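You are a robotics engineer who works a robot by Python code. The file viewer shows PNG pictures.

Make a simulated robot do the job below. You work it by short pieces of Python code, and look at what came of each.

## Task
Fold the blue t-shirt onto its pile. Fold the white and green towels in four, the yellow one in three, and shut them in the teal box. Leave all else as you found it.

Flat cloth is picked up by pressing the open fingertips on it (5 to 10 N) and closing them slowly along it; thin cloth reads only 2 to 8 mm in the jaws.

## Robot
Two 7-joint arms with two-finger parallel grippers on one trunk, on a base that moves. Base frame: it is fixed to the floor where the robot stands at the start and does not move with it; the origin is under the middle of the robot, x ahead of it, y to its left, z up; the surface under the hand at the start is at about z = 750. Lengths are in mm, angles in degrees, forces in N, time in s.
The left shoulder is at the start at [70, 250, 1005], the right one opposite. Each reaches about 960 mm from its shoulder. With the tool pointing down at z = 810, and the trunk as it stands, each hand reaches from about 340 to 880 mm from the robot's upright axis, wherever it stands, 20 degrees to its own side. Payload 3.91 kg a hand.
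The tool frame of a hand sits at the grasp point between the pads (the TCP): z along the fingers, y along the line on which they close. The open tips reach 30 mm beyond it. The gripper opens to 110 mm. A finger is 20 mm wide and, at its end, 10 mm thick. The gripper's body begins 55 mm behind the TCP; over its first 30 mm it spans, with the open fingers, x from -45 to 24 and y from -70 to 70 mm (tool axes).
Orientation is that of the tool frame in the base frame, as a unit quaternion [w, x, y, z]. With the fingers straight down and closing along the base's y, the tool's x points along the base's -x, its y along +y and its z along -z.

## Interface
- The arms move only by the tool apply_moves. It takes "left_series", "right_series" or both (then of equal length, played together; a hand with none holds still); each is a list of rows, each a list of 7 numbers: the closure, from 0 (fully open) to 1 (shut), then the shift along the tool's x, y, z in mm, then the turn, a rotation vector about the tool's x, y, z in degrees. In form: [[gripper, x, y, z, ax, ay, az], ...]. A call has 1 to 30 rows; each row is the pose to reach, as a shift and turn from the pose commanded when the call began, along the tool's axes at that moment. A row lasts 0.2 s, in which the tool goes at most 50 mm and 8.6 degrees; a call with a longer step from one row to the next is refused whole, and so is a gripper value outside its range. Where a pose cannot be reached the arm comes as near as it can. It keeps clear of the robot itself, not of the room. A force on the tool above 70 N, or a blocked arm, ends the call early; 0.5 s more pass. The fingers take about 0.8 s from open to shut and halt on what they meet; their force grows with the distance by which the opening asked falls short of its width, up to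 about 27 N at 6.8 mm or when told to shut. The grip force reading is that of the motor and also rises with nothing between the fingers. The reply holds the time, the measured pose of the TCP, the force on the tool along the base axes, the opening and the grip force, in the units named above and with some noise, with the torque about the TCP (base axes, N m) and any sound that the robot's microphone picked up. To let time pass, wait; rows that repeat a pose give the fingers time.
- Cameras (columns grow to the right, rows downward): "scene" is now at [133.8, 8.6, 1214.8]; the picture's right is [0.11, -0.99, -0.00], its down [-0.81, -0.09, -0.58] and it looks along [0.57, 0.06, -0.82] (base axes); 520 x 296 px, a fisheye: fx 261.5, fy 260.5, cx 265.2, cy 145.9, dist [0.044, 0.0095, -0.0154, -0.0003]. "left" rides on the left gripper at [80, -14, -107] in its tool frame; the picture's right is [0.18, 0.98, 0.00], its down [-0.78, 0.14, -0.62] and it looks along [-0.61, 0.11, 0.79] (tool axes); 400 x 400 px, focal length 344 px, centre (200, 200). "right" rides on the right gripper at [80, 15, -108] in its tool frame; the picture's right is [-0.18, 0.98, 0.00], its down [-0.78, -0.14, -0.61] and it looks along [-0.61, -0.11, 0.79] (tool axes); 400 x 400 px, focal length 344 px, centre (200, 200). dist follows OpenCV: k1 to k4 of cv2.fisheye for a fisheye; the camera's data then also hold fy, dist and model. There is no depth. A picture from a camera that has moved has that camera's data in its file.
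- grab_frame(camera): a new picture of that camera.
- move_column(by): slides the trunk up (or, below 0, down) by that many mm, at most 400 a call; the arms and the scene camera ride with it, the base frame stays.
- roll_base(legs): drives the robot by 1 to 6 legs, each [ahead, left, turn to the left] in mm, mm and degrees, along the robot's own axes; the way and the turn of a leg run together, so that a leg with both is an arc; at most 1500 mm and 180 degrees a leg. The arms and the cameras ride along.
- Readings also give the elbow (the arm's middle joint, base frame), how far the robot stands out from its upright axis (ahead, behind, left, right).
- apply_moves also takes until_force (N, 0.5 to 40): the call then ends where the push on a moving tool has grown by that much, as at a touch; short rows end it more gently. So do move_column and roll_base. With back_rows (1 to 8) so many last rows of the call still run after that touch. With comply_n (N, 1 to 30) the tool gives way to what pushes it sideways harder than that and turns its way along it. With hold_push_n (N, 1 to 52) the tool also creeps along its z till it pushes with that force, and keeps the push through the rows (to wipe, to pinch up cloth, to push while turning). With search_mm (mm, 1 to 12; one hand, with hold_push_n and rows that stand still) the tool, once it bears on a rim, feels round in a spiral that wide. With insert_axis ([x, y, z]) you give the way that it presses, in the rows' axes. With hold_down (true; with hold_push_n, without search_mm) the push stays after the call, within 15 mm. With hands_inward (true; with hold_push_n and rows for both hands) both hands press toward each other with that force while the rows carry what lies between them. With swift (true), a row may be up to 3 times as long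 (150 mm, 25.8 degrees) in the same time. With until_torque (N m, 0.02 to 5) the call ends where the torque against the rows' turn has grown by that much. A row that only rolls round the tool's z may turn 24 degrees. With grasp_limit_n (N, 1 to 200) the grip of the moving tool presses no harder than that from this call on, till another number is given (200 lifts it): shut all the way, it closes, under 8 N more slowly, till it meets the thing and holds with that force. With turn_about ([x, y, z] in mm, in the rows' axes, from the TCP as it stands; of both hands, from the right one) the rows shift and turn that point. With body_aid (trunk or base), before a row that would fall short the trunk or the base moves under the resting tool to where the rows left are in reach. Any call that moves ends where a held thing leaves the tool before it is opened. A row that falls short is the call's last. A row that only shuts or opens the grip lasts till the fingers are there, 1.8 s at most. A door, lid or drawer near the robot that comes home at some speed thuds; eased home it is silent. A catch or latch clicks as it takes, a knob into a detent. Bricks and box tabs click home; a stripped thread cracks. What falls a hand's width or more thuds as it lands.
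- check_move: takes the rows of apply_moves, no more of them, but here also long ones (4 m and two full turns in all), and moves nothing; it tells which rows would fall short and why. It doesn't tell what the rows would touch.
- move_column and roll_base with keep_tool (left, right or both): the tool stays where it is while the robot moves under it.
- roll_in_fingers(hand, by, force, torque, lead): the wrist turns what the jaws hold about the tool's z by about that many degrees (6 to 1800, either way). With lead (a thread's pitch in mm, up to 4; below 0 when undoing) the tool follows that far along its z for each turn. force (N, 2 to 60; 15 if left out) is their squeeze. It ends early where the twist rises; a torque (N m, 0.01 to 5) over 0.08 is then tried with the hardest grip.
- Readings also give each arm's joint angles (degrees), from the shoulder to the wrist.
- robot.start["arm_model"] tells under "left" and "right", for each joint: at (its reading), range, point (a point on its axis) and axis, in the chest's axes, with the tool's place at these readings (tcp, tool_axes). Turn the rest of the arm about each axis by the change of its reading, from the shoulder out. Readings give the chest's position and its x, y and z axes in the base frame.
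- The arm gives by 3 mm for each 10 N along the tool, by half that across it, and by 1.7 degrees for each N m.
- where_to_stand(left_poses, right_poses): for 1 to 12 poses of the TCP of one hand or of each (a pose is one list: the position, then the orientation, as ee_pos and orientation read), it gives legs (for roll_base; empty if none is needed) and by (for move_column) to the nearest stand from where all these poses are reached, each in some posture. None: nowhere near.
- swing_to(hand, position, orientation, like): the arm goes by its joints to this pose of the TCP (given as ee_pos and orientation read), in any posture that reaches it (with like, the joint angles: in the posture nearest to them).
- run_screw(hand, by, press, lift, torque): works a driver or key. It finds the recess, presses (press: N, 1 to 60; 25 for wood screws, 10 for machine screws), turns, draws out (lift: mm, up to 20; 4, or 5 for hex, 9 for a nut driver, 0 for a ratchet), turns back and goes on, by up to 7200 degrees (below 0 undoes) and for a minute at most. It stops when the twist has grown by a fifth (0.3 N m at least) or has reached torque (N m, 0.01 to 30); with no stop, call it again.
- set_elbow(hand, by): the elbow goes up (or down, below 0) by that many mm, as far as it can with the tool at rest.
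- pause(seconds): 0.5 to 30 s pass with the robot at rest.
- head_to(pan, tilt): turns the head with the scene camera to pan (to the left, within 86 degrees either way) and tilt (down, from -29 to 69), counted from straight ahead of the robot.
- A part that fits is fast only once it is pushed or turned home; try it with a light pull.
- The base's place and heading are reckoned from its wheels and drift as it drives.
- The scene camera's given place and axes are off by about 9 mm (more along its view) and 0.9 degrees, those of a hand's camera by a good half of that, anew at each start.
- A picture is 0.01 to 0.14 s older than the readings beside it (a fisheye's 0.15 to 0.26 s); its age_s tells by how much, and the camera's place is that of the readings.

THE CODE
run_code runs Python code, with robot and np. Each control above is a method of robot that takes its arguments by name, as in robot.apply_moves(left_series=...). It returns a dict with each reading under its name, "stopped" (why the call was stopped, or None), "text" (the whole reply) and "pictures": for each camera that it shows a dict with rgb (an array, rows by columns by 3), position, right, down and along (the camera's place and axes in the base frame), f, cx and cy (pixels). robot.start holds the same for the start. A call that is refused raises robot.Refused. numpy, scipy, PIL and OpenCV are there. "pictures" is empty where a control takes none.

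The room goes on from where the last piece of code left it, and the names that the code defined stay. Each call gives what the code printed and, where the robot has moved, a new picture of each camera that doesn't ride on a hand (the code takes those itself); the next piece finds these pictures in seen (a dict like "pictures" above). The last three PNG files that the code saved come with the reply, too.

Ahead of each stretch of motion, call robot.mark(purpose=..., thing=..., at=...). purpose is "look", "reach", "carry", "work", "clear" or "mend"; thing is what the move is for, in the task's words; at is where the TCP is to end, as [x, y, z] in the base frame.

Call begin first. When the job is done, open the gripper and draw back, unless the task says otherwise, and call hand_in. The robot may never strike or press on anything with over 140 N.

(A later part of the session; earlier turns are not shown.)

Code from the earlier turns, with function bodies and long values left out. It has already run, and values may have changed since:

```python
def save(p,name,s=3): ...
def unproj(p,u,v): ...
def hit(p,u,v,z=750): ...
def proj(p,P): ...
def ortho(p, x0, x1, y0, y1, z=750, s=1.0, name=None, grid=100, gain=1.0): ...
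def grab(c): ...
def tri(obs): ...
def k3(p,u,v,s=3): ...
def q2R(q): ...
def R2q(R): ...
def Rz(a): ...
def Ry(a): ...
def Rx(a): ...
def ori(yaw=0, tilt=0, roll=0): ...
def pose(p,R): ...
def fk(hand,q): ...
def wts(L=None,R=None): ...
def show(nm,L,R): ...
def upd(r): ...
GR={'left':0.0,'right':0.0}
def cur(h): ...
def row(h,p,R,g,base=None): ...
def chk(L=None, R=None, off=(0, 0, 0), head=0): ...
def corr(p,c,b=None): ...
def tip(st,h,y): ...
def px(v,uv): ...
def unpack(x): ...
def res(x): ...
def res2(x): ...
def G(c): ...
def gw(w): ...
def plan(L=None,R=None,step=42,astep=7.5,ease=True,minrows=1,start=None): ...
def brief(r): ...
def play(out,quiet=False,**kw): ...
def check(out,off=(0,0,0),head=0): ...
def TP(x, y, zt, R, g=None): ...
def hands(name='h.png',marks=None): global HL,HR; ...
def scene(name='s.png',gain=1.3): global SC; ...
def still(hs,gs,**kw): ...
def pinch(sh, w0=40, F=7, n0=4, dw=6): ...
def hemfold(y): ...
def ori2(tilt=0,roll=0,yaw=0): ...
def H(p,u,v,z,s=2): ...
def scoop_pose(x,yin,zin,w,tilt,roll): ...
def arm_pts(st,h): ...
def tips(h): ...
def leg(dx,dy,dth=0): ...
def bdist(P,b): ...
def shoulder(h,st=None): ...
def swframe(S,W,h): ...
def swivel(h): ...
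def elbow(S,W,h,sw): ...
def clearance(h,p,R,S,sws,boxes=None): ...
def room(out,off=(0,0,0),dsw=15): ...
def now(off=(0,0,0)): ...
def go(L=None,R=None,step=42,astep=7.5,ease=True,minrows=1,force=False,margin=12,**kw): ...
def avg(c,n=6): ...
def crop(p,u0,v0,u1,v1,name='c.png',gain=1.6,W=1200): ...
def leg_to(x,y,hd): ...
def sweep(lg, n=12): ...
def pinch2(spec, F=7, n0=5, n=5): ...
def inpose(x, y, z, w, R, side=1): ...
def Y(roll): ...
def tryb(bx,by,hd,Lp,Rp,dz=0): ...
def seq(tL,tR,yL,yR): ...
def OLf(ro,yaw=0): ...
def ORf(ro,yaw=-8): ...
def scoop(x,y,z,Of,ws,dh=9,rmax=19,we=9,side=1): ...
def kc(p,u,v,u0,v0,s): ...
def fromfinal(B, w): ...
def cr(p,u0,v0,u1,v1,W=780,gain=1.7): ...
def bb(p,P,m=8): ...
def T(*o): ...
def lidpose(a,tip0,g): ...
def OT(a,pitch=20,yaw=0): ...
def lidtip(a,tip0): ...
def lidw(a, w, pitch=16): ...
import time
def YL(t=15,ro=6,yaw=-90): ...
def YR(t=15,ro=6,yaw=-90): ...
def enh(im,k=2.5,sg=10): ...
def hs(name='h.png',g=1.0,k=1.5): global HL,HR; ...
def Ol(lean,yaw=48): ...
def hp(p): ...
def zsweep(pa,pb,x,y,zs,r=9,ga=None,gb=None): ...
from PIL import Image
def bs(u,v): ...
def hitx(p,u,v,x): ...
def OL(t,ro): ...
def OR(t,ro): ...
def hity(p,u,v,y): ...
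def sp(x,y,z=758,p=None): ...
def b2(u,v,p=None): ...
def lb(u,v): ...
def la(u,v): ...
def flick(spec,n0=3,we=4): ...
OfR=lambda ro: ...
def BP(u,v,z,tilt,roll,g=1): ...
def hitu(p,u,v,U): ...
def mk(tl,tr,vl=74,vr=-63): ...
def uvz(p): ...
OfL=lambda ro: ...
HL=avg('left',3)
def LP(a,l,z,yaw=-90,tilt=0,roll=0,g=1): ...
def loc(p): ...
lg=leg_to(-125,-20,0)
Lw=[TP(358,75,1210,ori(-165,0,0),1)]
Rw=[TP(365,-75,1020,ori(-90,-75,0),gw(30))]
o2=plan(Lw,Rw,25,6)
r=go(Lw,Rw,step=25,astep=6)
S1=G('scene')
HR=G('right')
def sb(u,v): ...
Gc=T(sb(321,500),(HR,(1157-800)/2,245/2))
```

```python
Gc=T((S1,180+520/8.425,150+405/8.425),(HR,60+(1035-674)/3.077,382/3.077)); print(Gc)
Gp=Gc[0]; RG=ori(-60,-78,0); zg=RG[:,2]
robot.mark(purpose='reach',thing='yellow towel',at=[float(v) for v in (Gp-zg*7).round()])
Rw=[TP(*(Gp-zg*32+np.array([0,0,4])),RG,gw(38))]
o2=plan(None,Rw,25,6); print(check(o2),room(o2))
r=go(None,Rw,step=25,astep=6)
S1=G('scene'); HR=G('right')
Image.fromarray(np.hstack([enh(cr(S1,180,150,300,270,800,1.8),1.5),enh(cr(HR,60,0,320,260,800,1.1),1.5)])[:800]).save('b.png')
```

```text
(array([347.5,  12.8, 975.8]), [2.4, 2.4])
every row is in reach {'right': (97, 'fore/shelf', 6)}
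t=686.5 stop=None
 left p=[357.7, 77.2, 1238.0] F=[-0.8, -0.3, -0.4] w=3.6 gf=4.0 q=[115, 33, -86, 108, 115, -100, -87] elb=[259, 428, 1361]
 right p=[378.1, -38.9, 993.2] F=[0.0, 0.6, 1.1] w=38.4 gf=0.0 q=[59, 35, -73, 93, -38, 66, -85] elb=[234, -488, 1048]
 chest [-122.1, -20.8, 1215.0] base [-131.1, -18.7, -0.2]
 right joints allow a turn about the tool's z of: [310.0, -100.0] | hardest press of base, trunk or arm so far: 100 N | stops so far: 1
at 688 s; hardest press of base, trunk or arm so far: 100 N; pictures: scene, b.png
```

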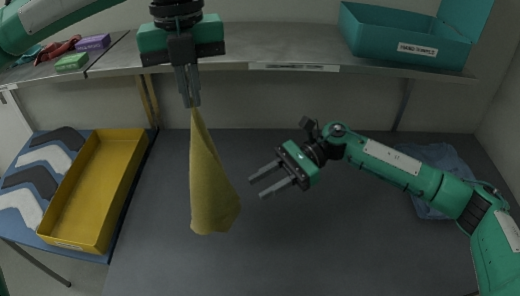

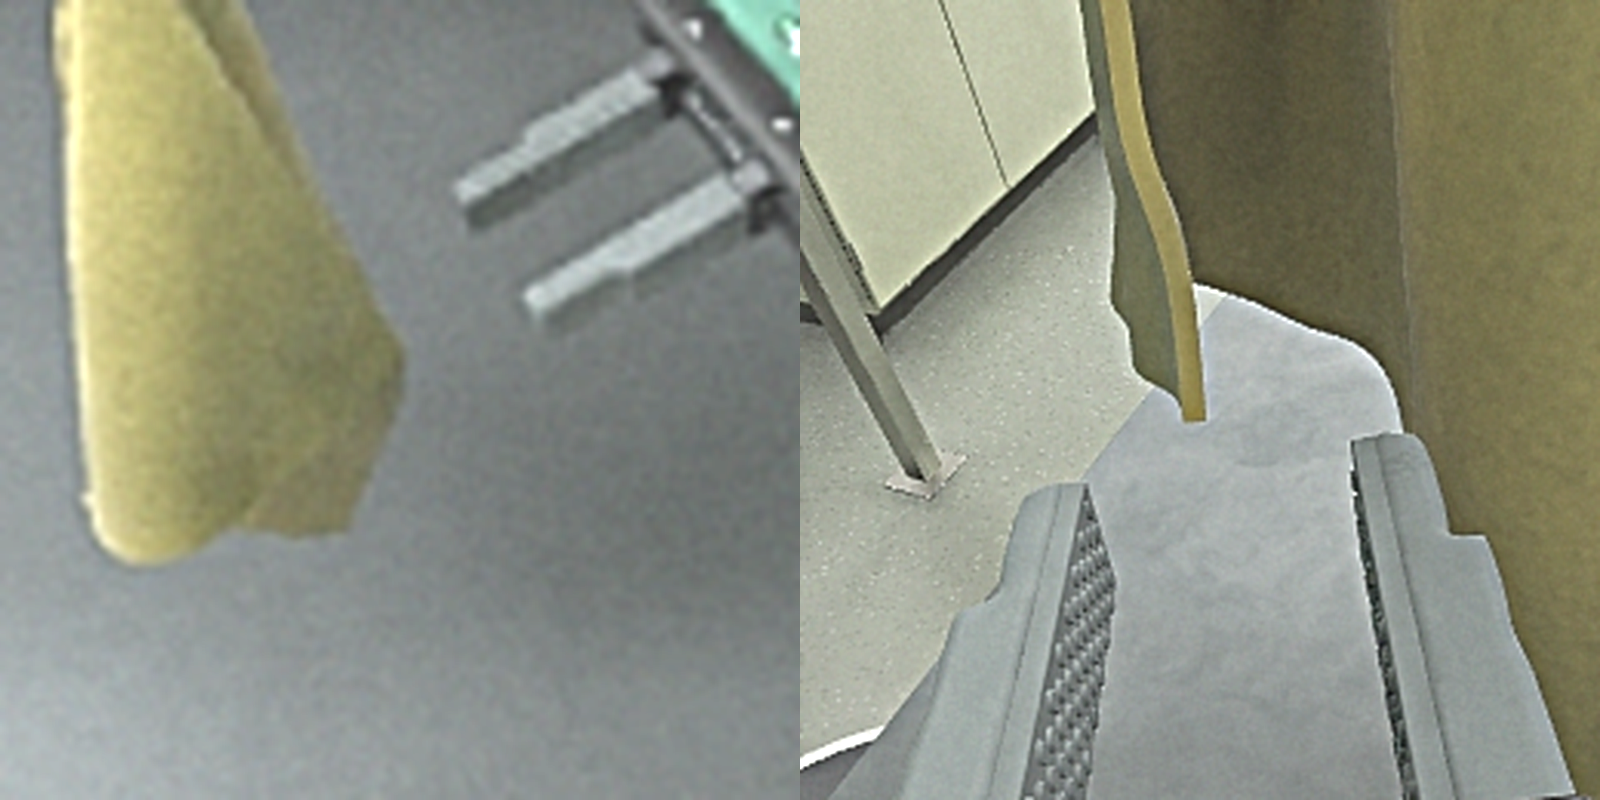

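```python
Gc2=T((S1,180+403/6.667,150+345/6.667),(HR,60+(1195-800)/3.077,420/3.077)); print(Gc2)
p,Rr=cur('right'); print(Rr.T@(Gc2[0]-tips('right')))
Gp=Gc2[0]
tgt=Gp+Rr[:,2]*22+Rr[:,0]*9-Rr[:,1]*2
r=go(None,[TP(*tgt,RG,gw(34))],step=18,quiet=True)
Hq=G('right')
r=still(['right'],[1,1,1]); brief(r)
S1=G('scene'); HR=G('right')
Image.fromarray(np.hstack([enh(cr(Hq,60,0,320,260,800,1.1),1.5),enh(cr(HR,60,0,320,260,800,1.1),1.5)])[:800]).save('b.png')
```

```text
(array([340.2,  15.8, 975. ]), [1.4, 1.4])
[-3.94 -5.69 39.64]
t=691.0 stop=None
 left p=[357.6, 77.3, 1238.0] F=[-0.8, -0.2, -0.6] w=3.6 gf=4.1 q=[115, 33, -86, 108, 115, -100, -87] elb=[259, 428, 1361]
 right p=[340.8, 10.3, 985.1] F=[-0.1, 0.7, 1.1] w=2.9 gf=27.1 q=[58, 32, -75, 98, -41, 59, -83] elb=[239, -468, 1033]
 chest [-122.2, -20.7, 1215.0] base [-131.1, -18.7, -0.2]
 left_mean force: [-0.92, -0.2, -0.54] | right_mean force: [-0.1, 0.66, 1.07] | right joints allow a turn about the tool's z of: [310.0, -100.0] | hardest press of base, trunk or arm so far: 100 N | stops so far: 1
at 691 s; hardest press of base, trunk or arm so far: 100 N; pictures: scene, b.png
```

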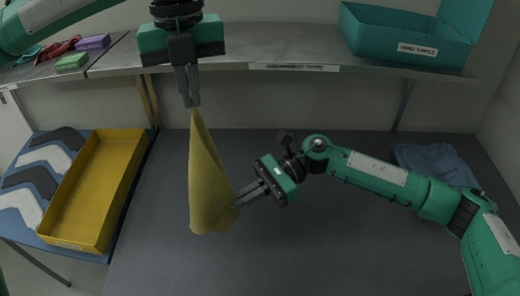

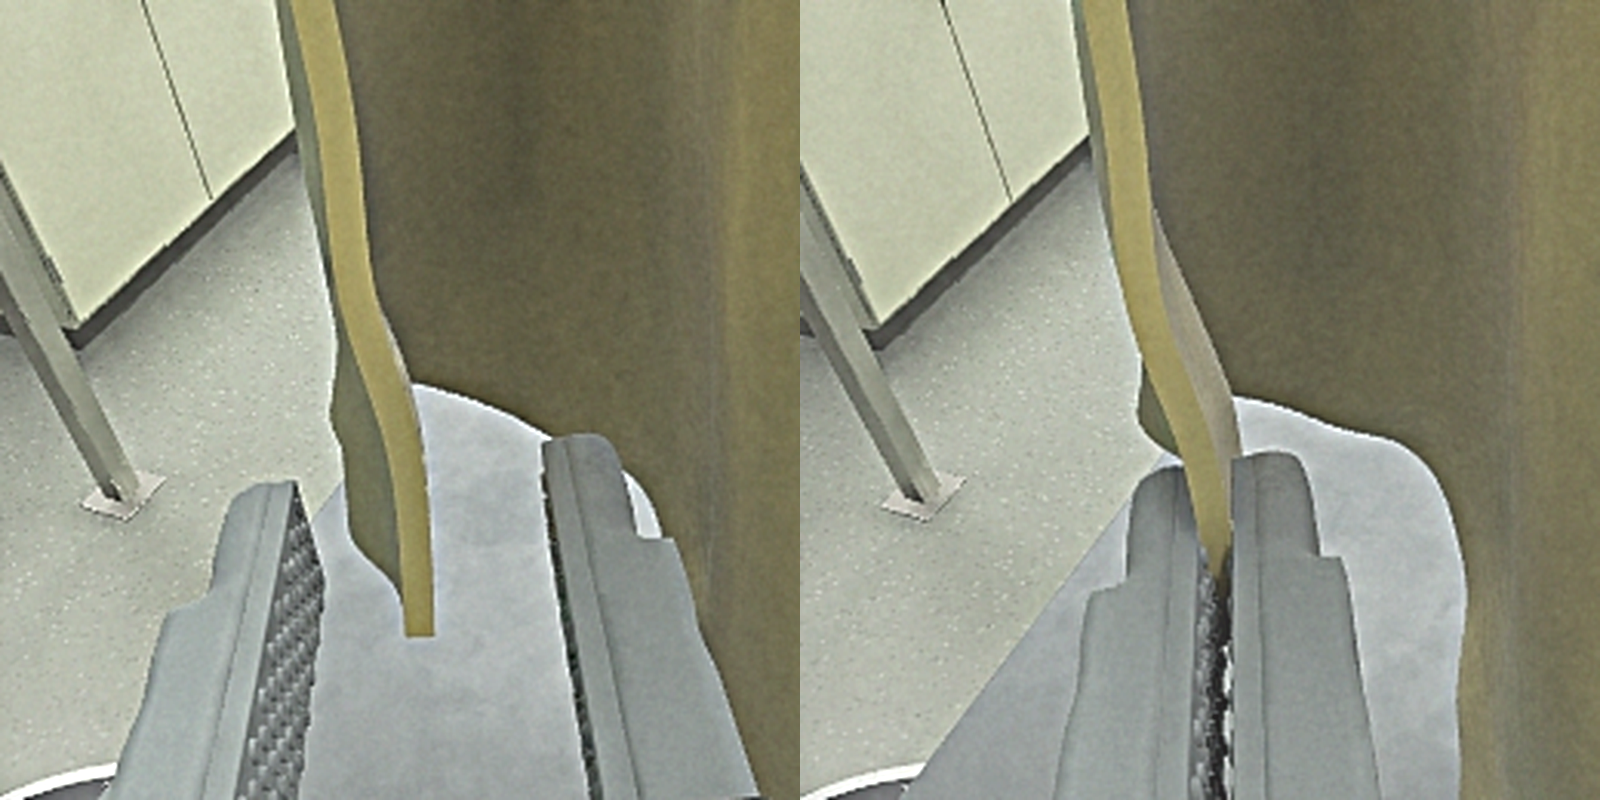

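```python
robot.mark(purpose='work',thing='yellow towel',at=[275,128,1120])
Lw=[TP(335,100,1172,ori(-128,12,0),1),TP(300,112,1118,ori(-98,24,0),1),TP(280,113,1098,ori(-90,28,0),1)]
Rw=[TP(318,-50,1012,ori(-75,-52,0),1),TP(297,-106,1072,ori(-87,-22,0),1),TP(280,-113,1098,ori(-90,-10,0),1)]
o2=plan(Lw,Rw,24,7); print(check(o2),room(o2),[round(np.linalg.norm(a[0]+a[1][:,2]*29-b[0]-b[1][:,2]*29)) for a,b in zip(o2['left'],o2['right'])])
r=go(Lw,Rw,step=24,astep=7)
time.sleep(1)
S1=avg('scene',3); hs()
Image.fromarray(enh(cr(S1,130,110,400,296,1400,1.8),1.5)).save('b.png')
```

```text
every row is in reach {'left': (132, 'hand/shelf', 4), 'right': (111, 'fore/shelf', 2)} [235, 232, 228, 225, 222, 220, 219, 219, 221, 223, 223, 225, 226]
t=695.0 stop=None
 left p=[280.1, 125.9, 1123.7] F=[-1.1, -0.4, -0.7] w=3.6 gf=4.4 q=[108, 60, -96, 134, 112, -64, -19] elb=[153, 565, 1280]
 right p=[280.1, -118.3, 1126.6] F=[0.1, 0.8, 0.4] w=2.9 gf=27.5 q=[109, 41, -92, 129, -72, 79, -3] elb=[239, -521, 1315]
 chest [-122.9, -20.4, 1215.1] base [-131.1, -18.7, -0.2]
 left joints allow a turn about the tool's z of: [150.0, -210.0] | right joints allow a turn about the tool's z of: [210.0, -170.0] | hardest press of base, trunk or arm so far: 100 N | stops so far: 1
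at 699 s; hardest press of base, trunk or arm so far: 100 N; pictures: scene, h.png, b.png
```

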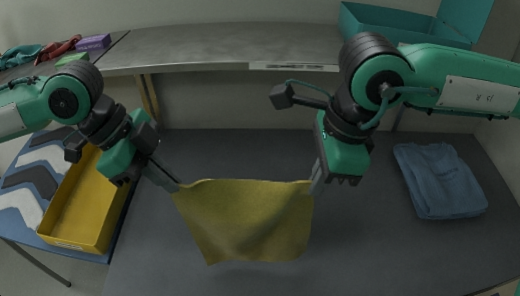

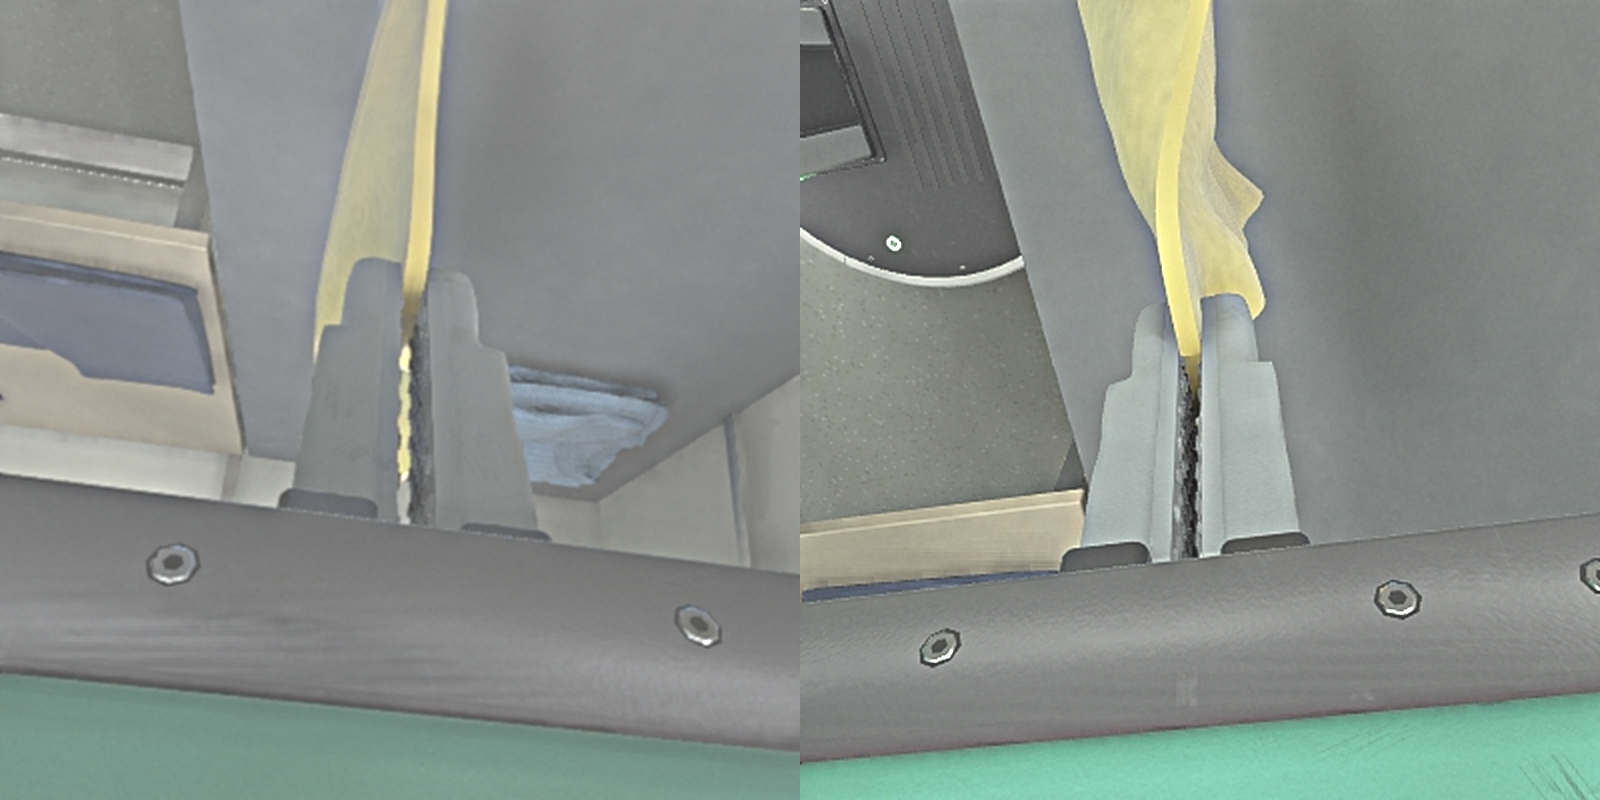

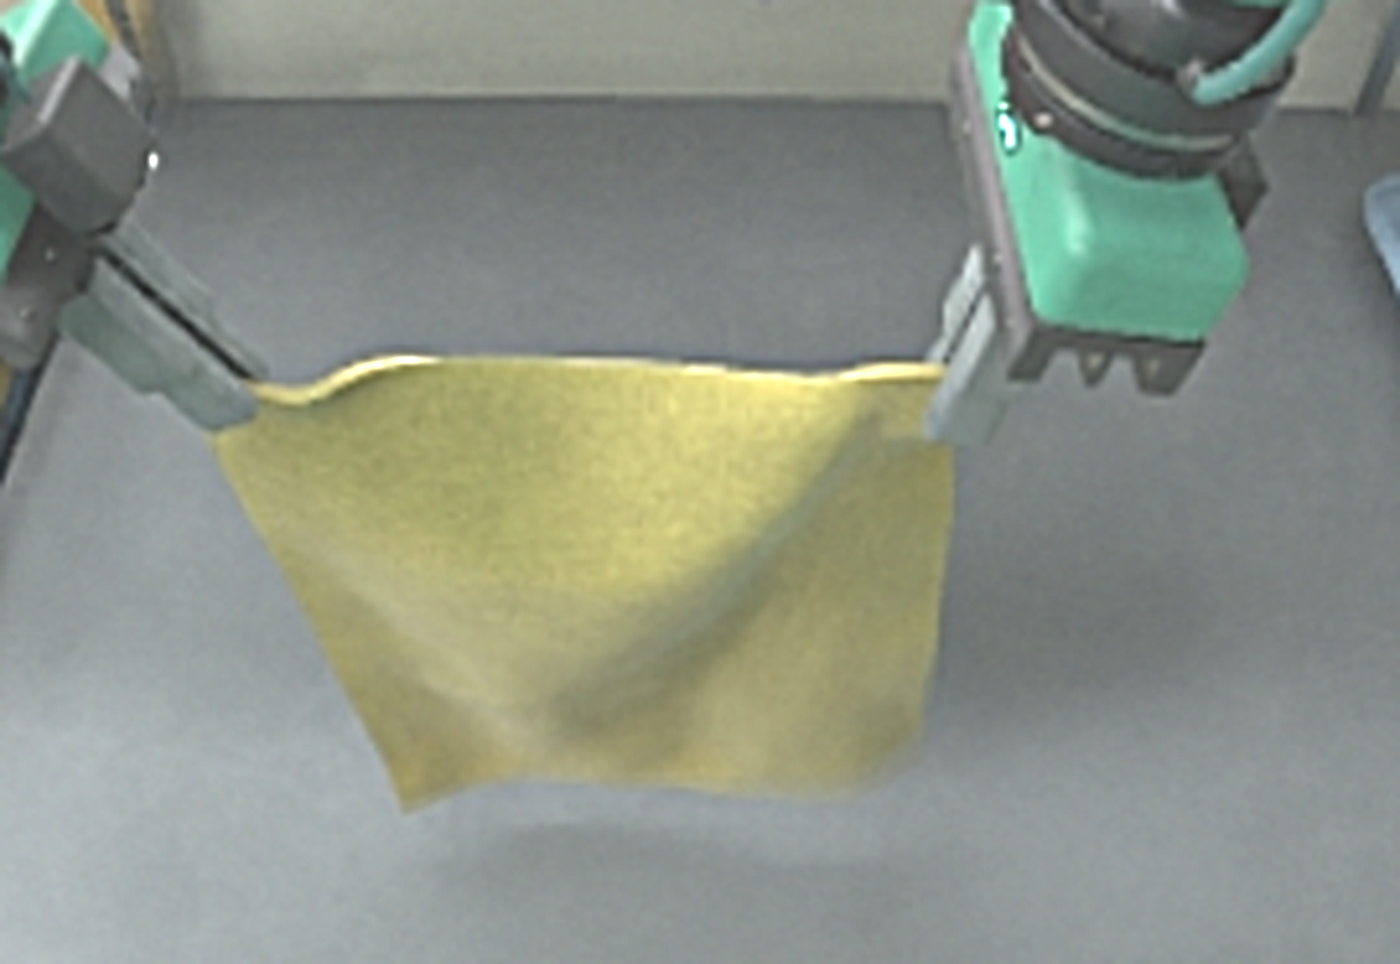

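```python
robot.mark(purpose='work',thing='yellow towel',at=[545,128,852])
pts=[(250,1085,0),(268,1060,-2),(315,1046,-4),(360,1015,-4),(450,925,-3),(545,828,0)]
Lw=[TP(x,117,z,ori(-90,26,ro),1) for x,z,ro in pts]
Rw=[TP(x,-117,z,ori(-90,-10,ro),1) for x,z,ro in pts]
o2=plan(Lw,Rw,22,7); print(check(o2),room(o2),len(o2['left']))
r=go(Lw,Rw,step=22,astep=7)
S1=avg('scene',5); hs()
ortho(S1,230,600,-230,230,z=758,s=2.8,name='o.png',grid=50,gain=1.6)
```

```text
every row is in reach {'left': (37, 'fore/shelf', 14), 'right': (25, 'fore/shelf', 15)} 21
t=703.4 stop=None
 left p=[545.9, 131.2, 853.7] F=[-1.1, -0.6, -0.2] w=3.6 gf=3.7 q=[80, 35, -103, 78, 108, -54, -56] elb=[277, 443, 1154]
 right p=[545.1, -121.9, 855.7] F=[0.1, 0.7, 0.4] w=2.9 gf=26.8 q=[83, 24, -104, 76, -86, 64, -40] elb=[310, -420, 1162]
 chest [-121.2, -20.2, 1214.3] base [-131.1, -18.7, -0.2]
 left joints allow a turn about the tool's z of: [110.0, -250.0] | right joints allow a turn about the tool's z of: [210.0, -130.0] | hardest press of base, trunk or arm so far: 100 N | stops so far: 1
at 703 s; hardest press of base, trunk or arm so far: 100 N; pictures: scene, h.png, o.png
```

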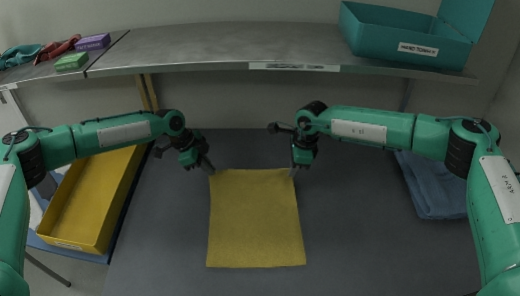

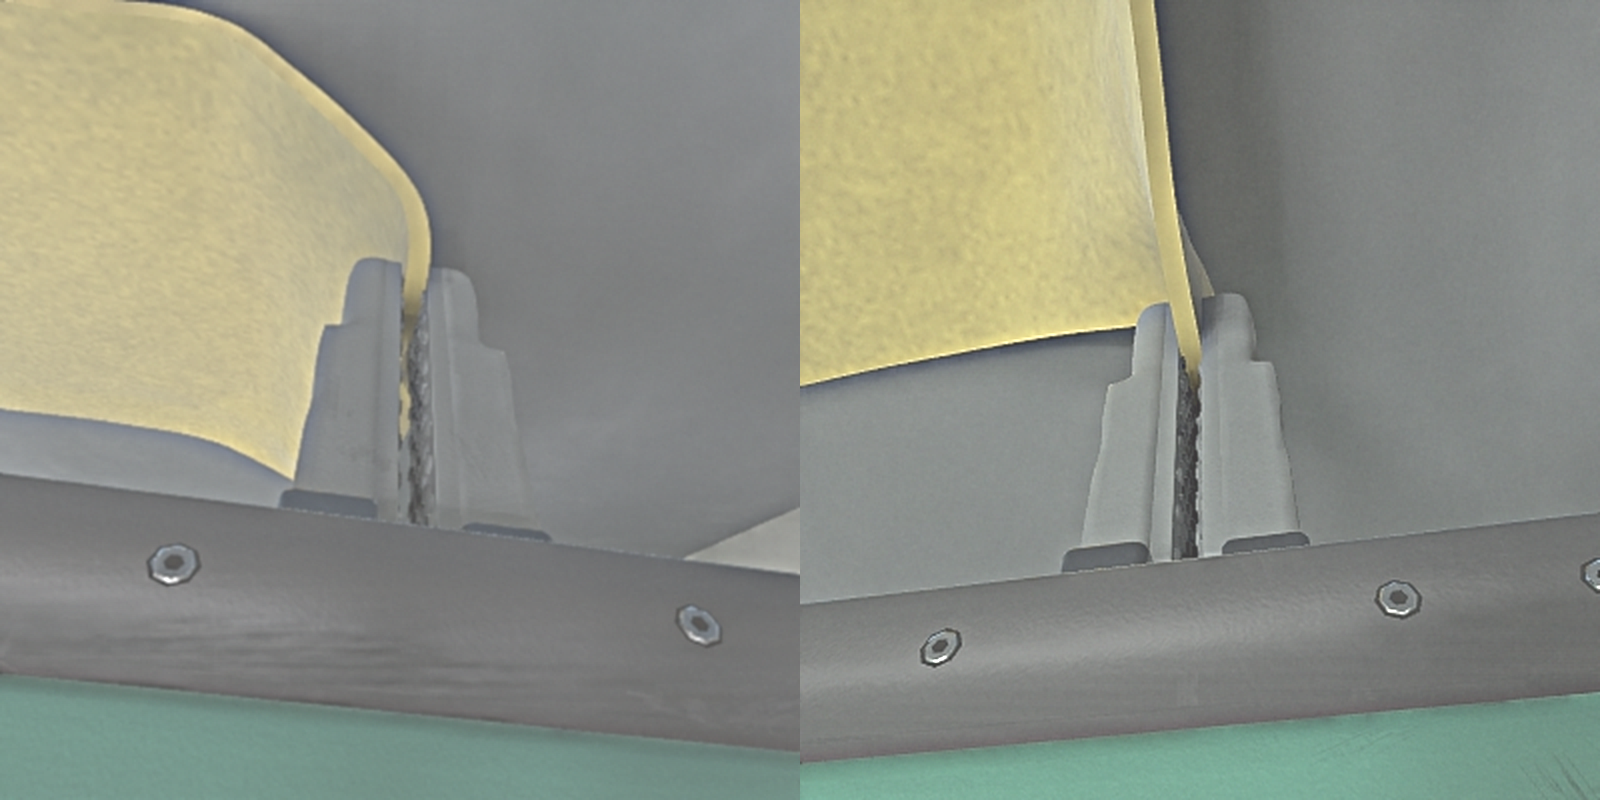

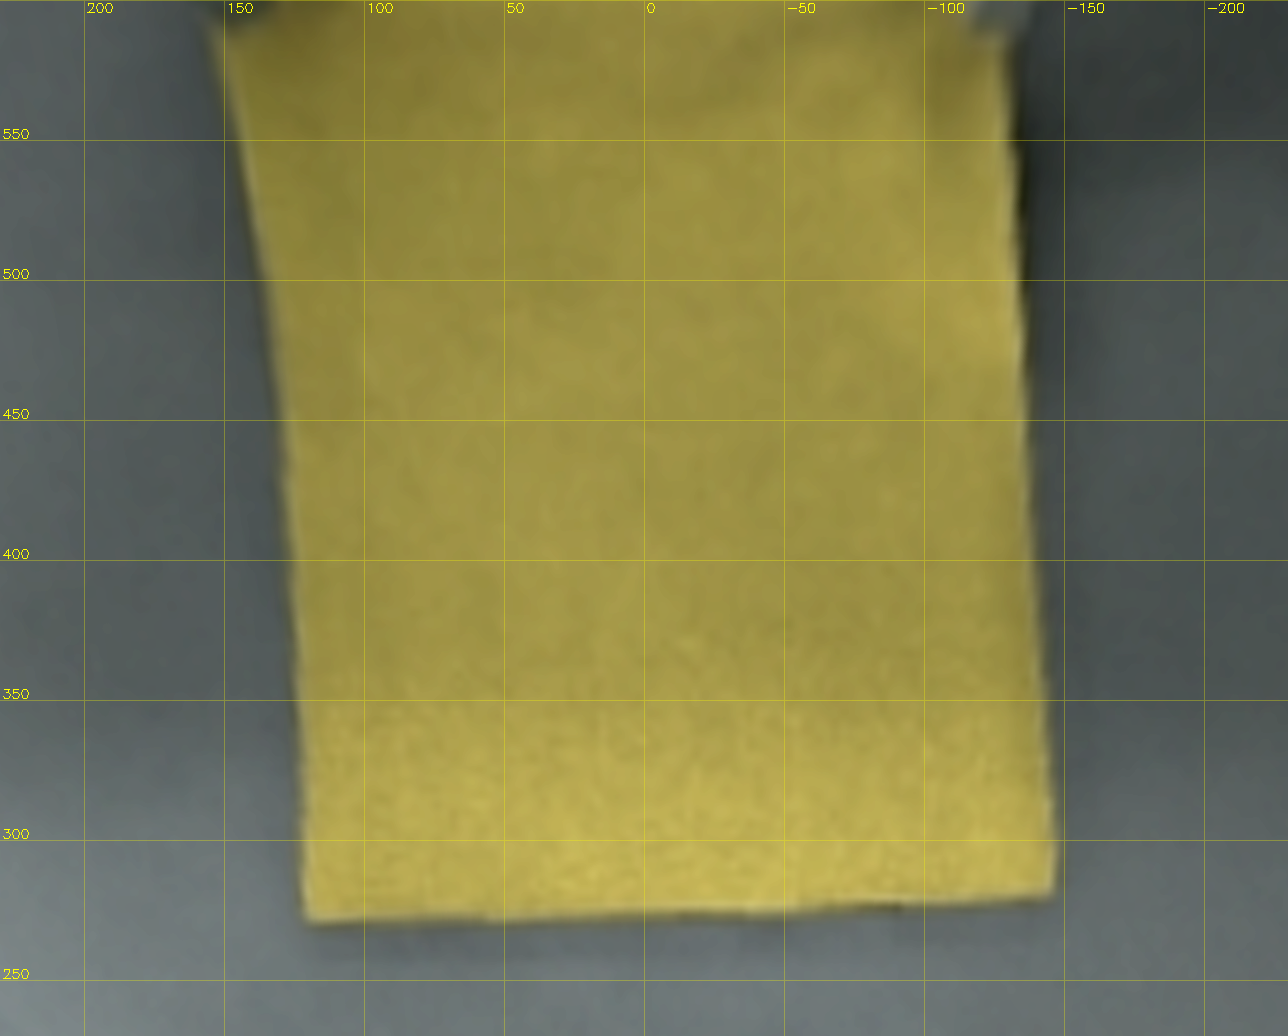

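```python
robot.mark(purpose='work',thing='yellow towel',at=[394,116,792])
Lw=[TP(490,113,834,ori(-88,24,10),1),TP(450,110.5,806,ori(-87,20,22),1),TP(414,108.5,773,ori(-87,15,30),1),TP(409,108,769,ori(-87,14,30),1)]
Rw=[TP(499,-121,832,ori(-88,-8,10),1),TP(461,-123.5,805,ori(-87,-6,22),1),TP(426,-125.5,772,ori(-87,-4,30),1),TP(421,-126,768,ori(-87,-4,30),1)]
o2=plan(Lw,Rw,18,6); print(check(o2),room(o2),len(o2['left']))
r=go(Lw,Rw,step=18,astep=6)
S1=avg('scene',5); hs()
ortho(S1,230,600,-230,230,z=760,s=2.8,name='o.png',grid=50,gain=1.6)
```

```text
every row is in reach {'left': (65, 'fore/shelf', 0), 'right': (48, 'fore/shelf', 0)} 11
t=706.2 stop=None
 left p=[394.2, 113.2, 793.3] F=[-1.0, -0.8, 0.2] w=3.8 gf=3.9 q=[72, 42, -112, 116, 24, -56, 18] elb=[238, 479, 1111]
 right p=[406.1, -129.2, 793.6] F=[0.3, 0.8, 0.9] w=2.9 gf=26.9 q=[76, 33, -115, 112, -150, 62, 10] elb=[273, -477, 1123]
 chest [-122.3, -20.5, 1215.5] base [-131.1, -18.7, -0.2]
 left joints allow a turn about the tool's z of: [220.0, -250.0] | right joints allow a turn about the tool's z of: [200.0, -210.0] | hardest press of base, trunk or arm so far: 100 N | stops so far: 1
at 706 s; hardest press of base, trunk or arm so far: 100 N; pictures: scene, h.png, o.png
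```

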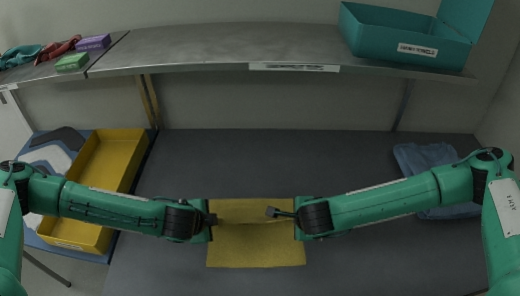

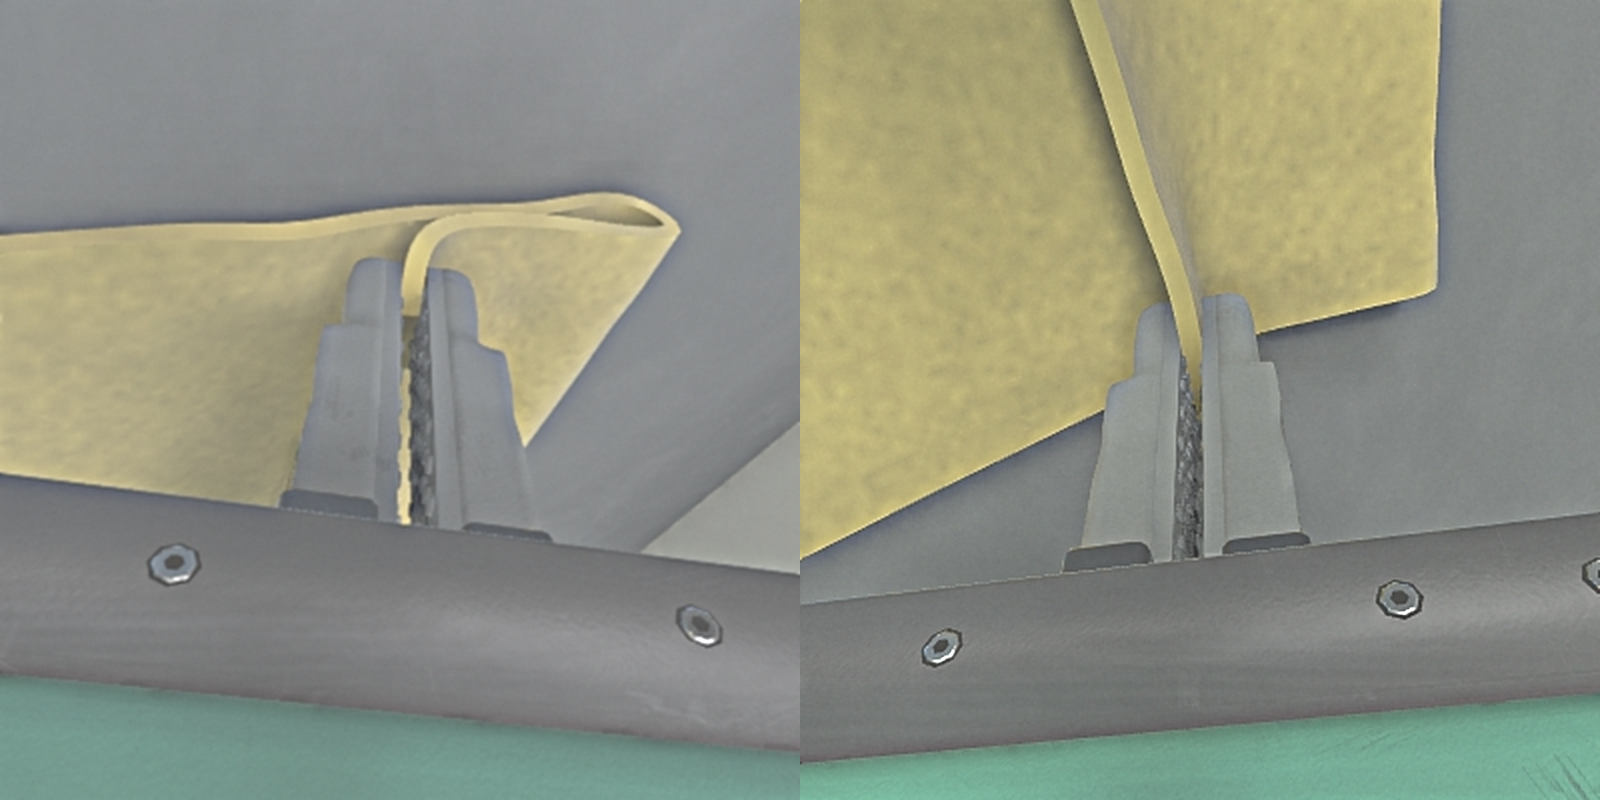

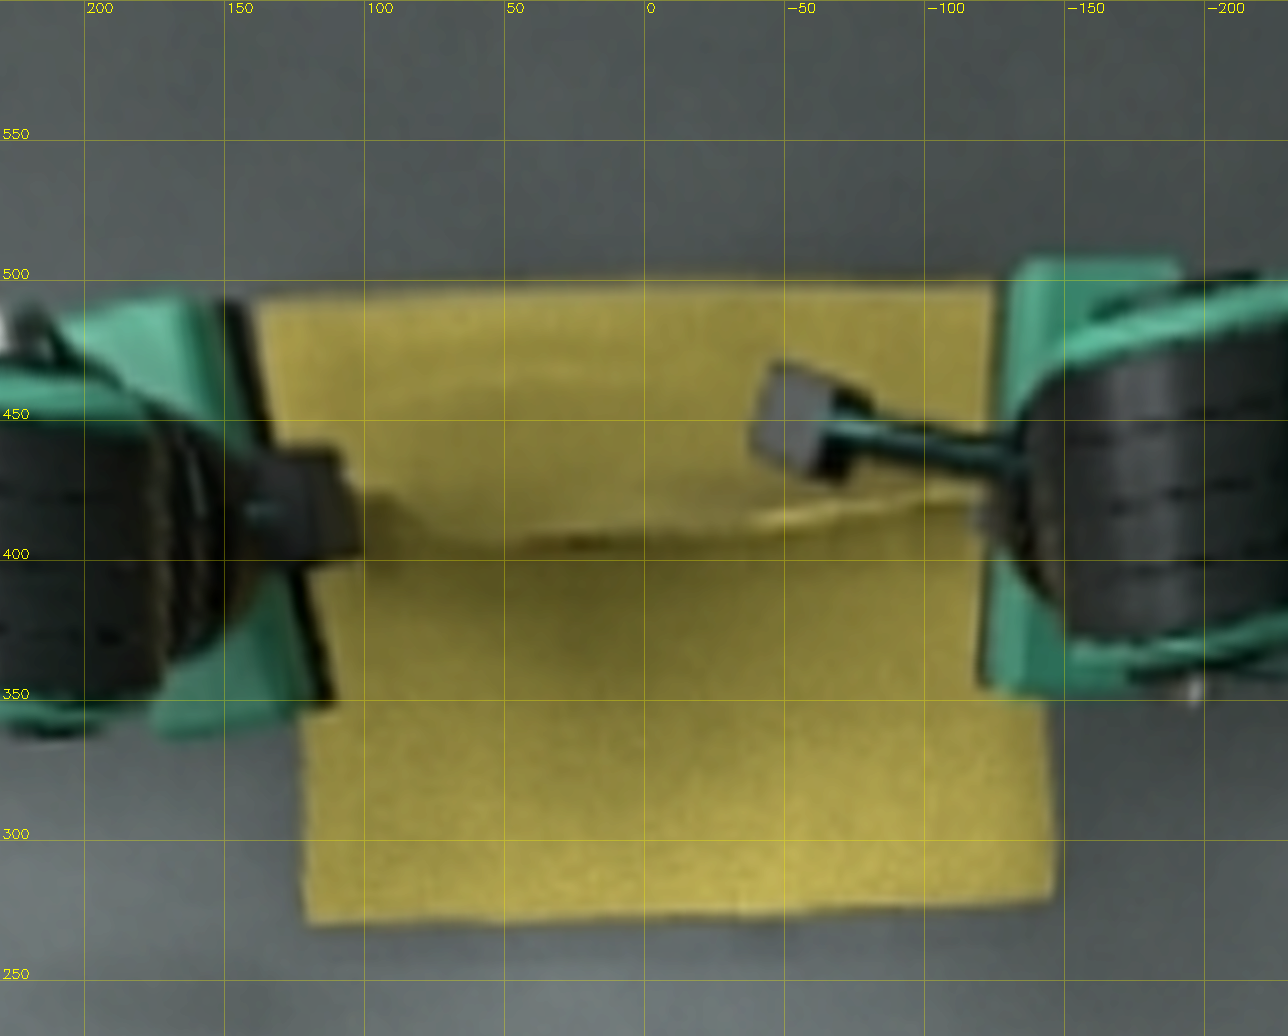

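```python
robot.mark(purpose='clear',thing='yellow towel',at=[365,108,797])
L2=[TP(404,108,769,ori(-87,10,20),gw(20)),TP(372,106,769,ori(-87,6,12),gw(22)),TP(340,105,790,ori(-87,4,8),gw(34)),TP(282,103,797,ori(-87,3,3),gw(42))]
R2=[TP(416,-126,769,ori(-87,-3,20),gw(20)),TP(382,-128,768,ori(-87,-3,12),gw(22)),TP(350,-128,790,ori(-87,-3,8),gw(34)),TP(291,-127,797,ori(-87,-3,3),gw(42))]
o2=plan(L2,R2,14,6); print(check(o2),room(o2),len(o2['left']))
r=go(L2[:2],R2[:2],step=12,astep=6,quiet=True)
robot.mark(purpose='reach',thing='yellow towel',at=[281,104,826])
r=go(L2[2:],R2[2:],step=26,astep=6)
S1=avg('scene',5); hs()
a=ortho(HL,230,420,40,160,z=758,s=5,grid=20); b=ortho(HR,240,430,-180,-60,z=758,s=5,grid=20)
Image.fromarray(np.hstack([a,b])).save('a.png')
ortho(S1,230,600,-230,230,z=762,s=2.4,name='o.png',grid=50,gain=1.6)
```

```text
every row is in reach {'left': (187, 'upper/shelf', 11), 'right': (171, 'fore/shelf', 2)} 13
t=709.3 stop=None
 left p=[280.1, 105.6, 825.7] F=[-0.7, -0.1, 0.0] w=40.8 gf=0.2 q=[81, 38, -116, 124, 62, -66, 7] elb=[267, 459, 1157]
 right p=[289.7, -127.3, 825.0] F=[0.5, 0.7, 0.6] w=41.0 gf=0.0 q=[82, 34, -116, 122, -116, 66, 2] elb=[279, -479, 1159]
 chest [-122.5, -20.4, 1215.1] base [-131.1, -18.7, -0.2]
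 left joints allow a turn about the tool's z of: [190.0, -210.0] | right joints allow a turn about the tool's z of: [210.0, -190.0] | hardest press of base, trunk or arm so far: 100 N | stops so far: 1
at 709 s; hardest press of base, trunk or arm so far: 100 N; pictures: scene, h.png, a.png, o.png
```

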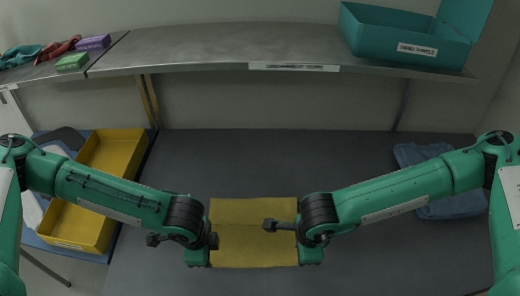

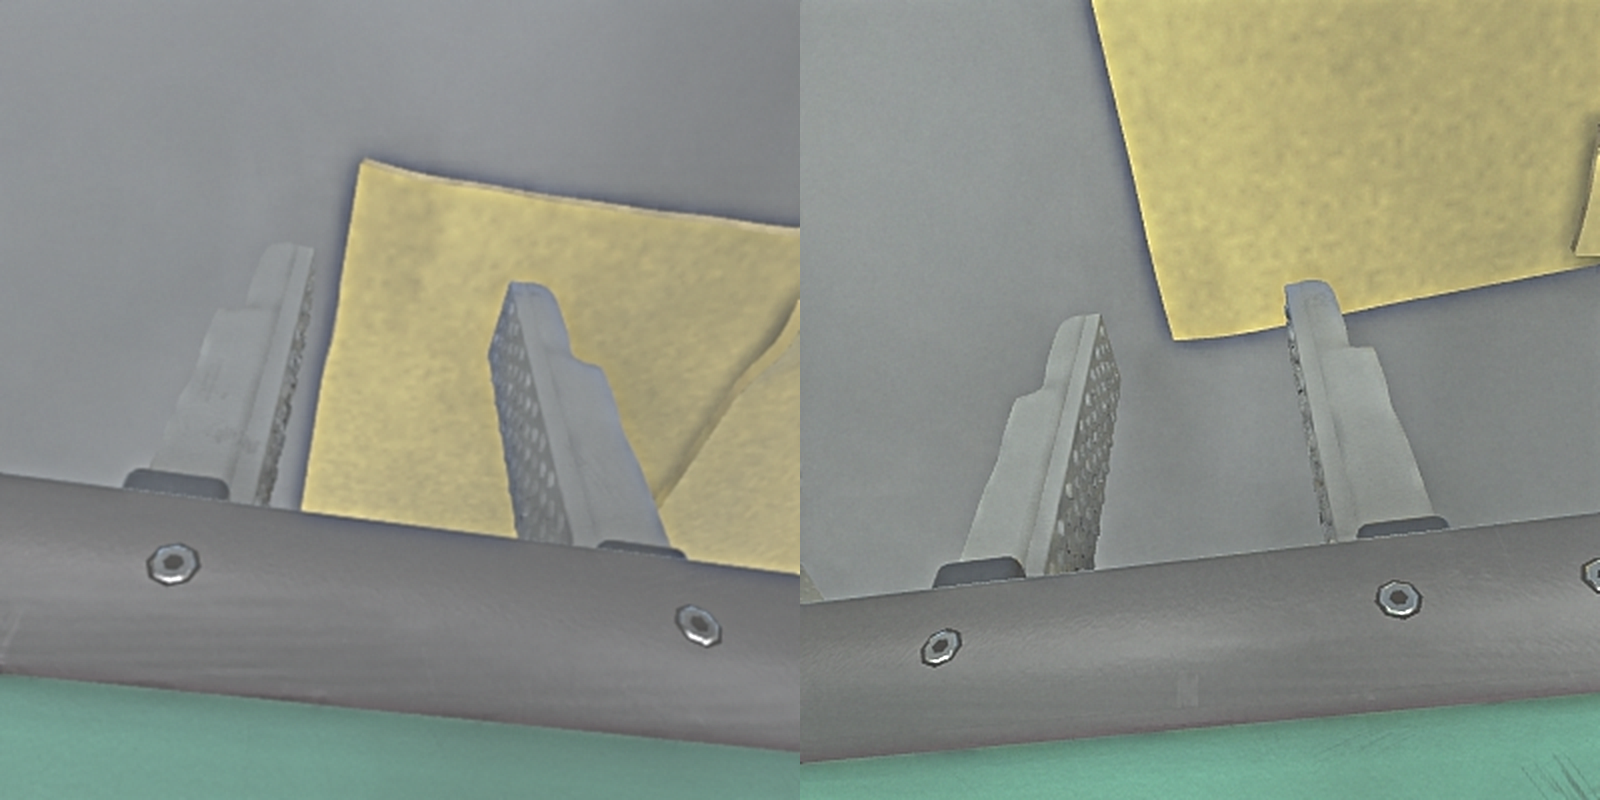

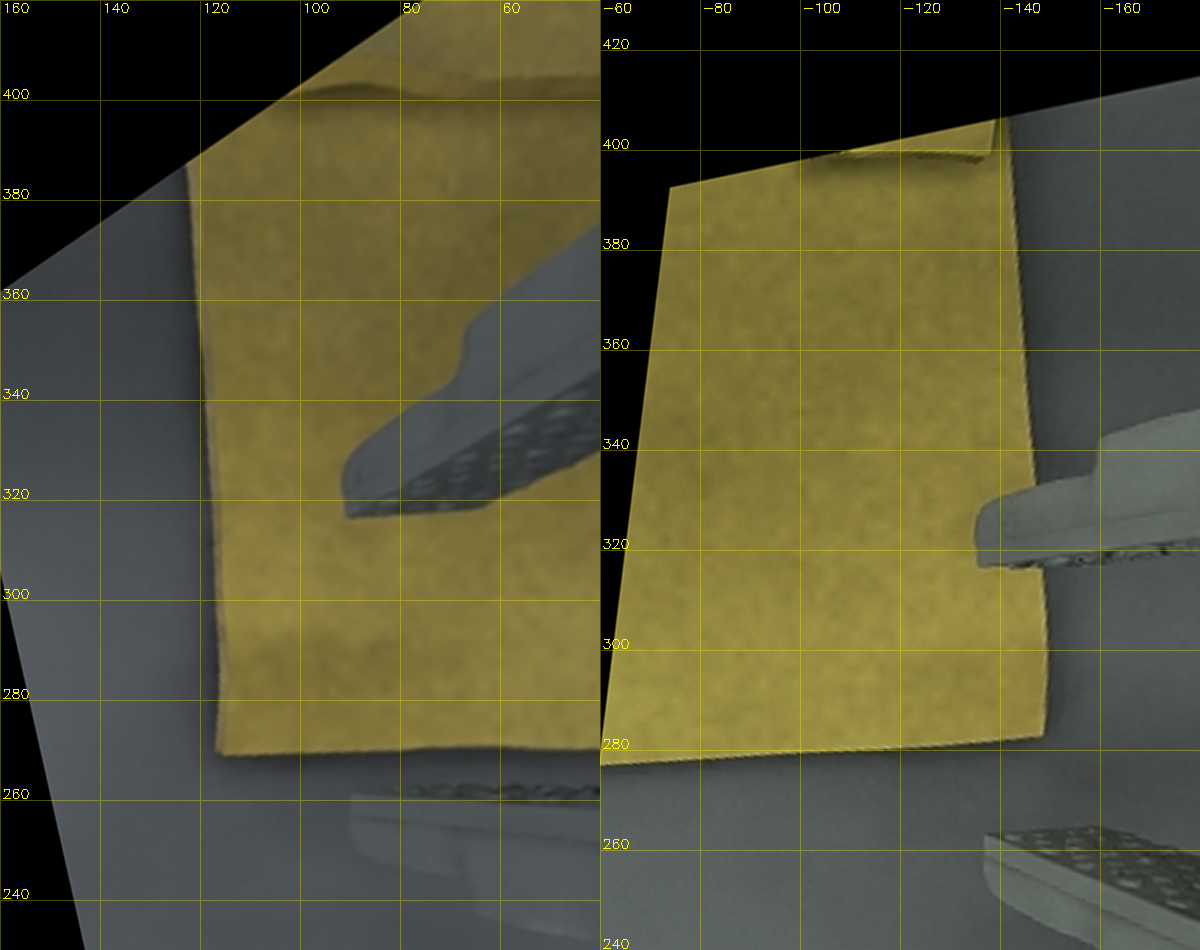

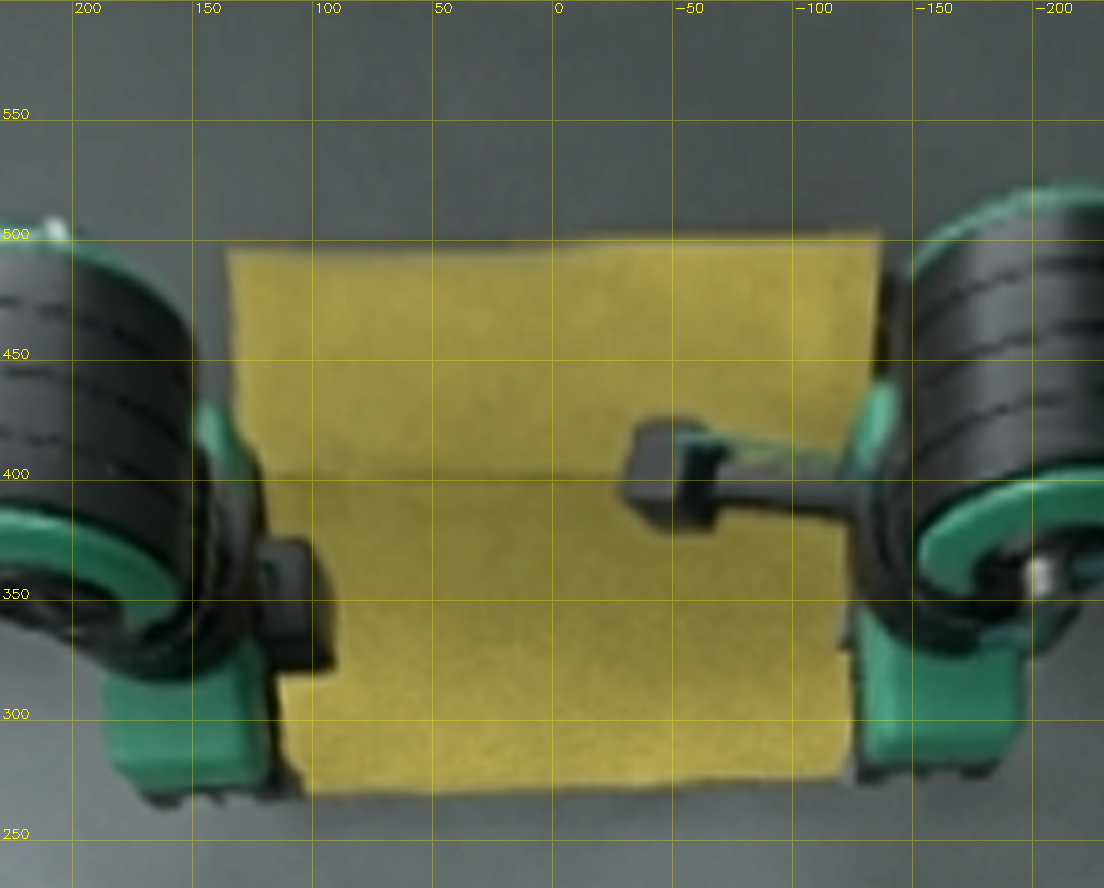

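```python
robot.mark(purpose='reach',thing='yellow towel',at=[303,101,787])
OfL=lambda ro: ori(-88,3,ro); OfR=lambda ro: ori(-87,-3,ro)
r=go([inpose(300,100,759.5,40,OfL(2))],[inpose(312.5,-131,759.5,40,OfR(2))],step=18,quiet=True)
ws=[33,27,21,15,0,0,0,0]; ros=[2,2,0,-5,-10,-10,-10,-10]
a=flick({'left':(OfL,1,40,ws,ros),'right':(OfR,1,40,ws,ros)},n0=3)
r=upd(robot.apply_moves(**a,hold_push_n=7)); GR['left']=GR['right']=1.0; brief(r)
print(tips('left'),tips('right'))
hs()
```

```text
t=713.3 stop=None
 left p=[303.4, 100.6, 787.4] F=[-3.0, -1.3, 7.2] w=4.3 gf=27.0 q=[78, 35, -114, 111, 79, -64, -10] elb=[276, 440, 1137]
 right p=[315.2, -132.7, 787.2] F=[-1.3, 2.0, 7.9] w=5.3 gf=5.4 q=[79, 32, -114, 108, -98, 64, -16] elb=[282, -468, 1139]
 chest [-123.8, -20.6, 1215.1] base [-131.1, -18.7, -0.2]
 left_mean force: [-3.53, -0.35, 10.04] | right_mean force: [-2.22, 0.5, 10.22] | left joints allow a turn about the tool's z of: [160.0, -190.0] | right joints allow a turn about the tool's z of: [190.0, -150.0] | hardest press of base, trunk or arm so far: 100 N | stops so far: 1
[298.56  99.02 758.85] [ 310.1  -131.29  758.69]
at 713 s; hardest press of base, trunk or arm so far: 100 N; pictures: scene, h.png
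```

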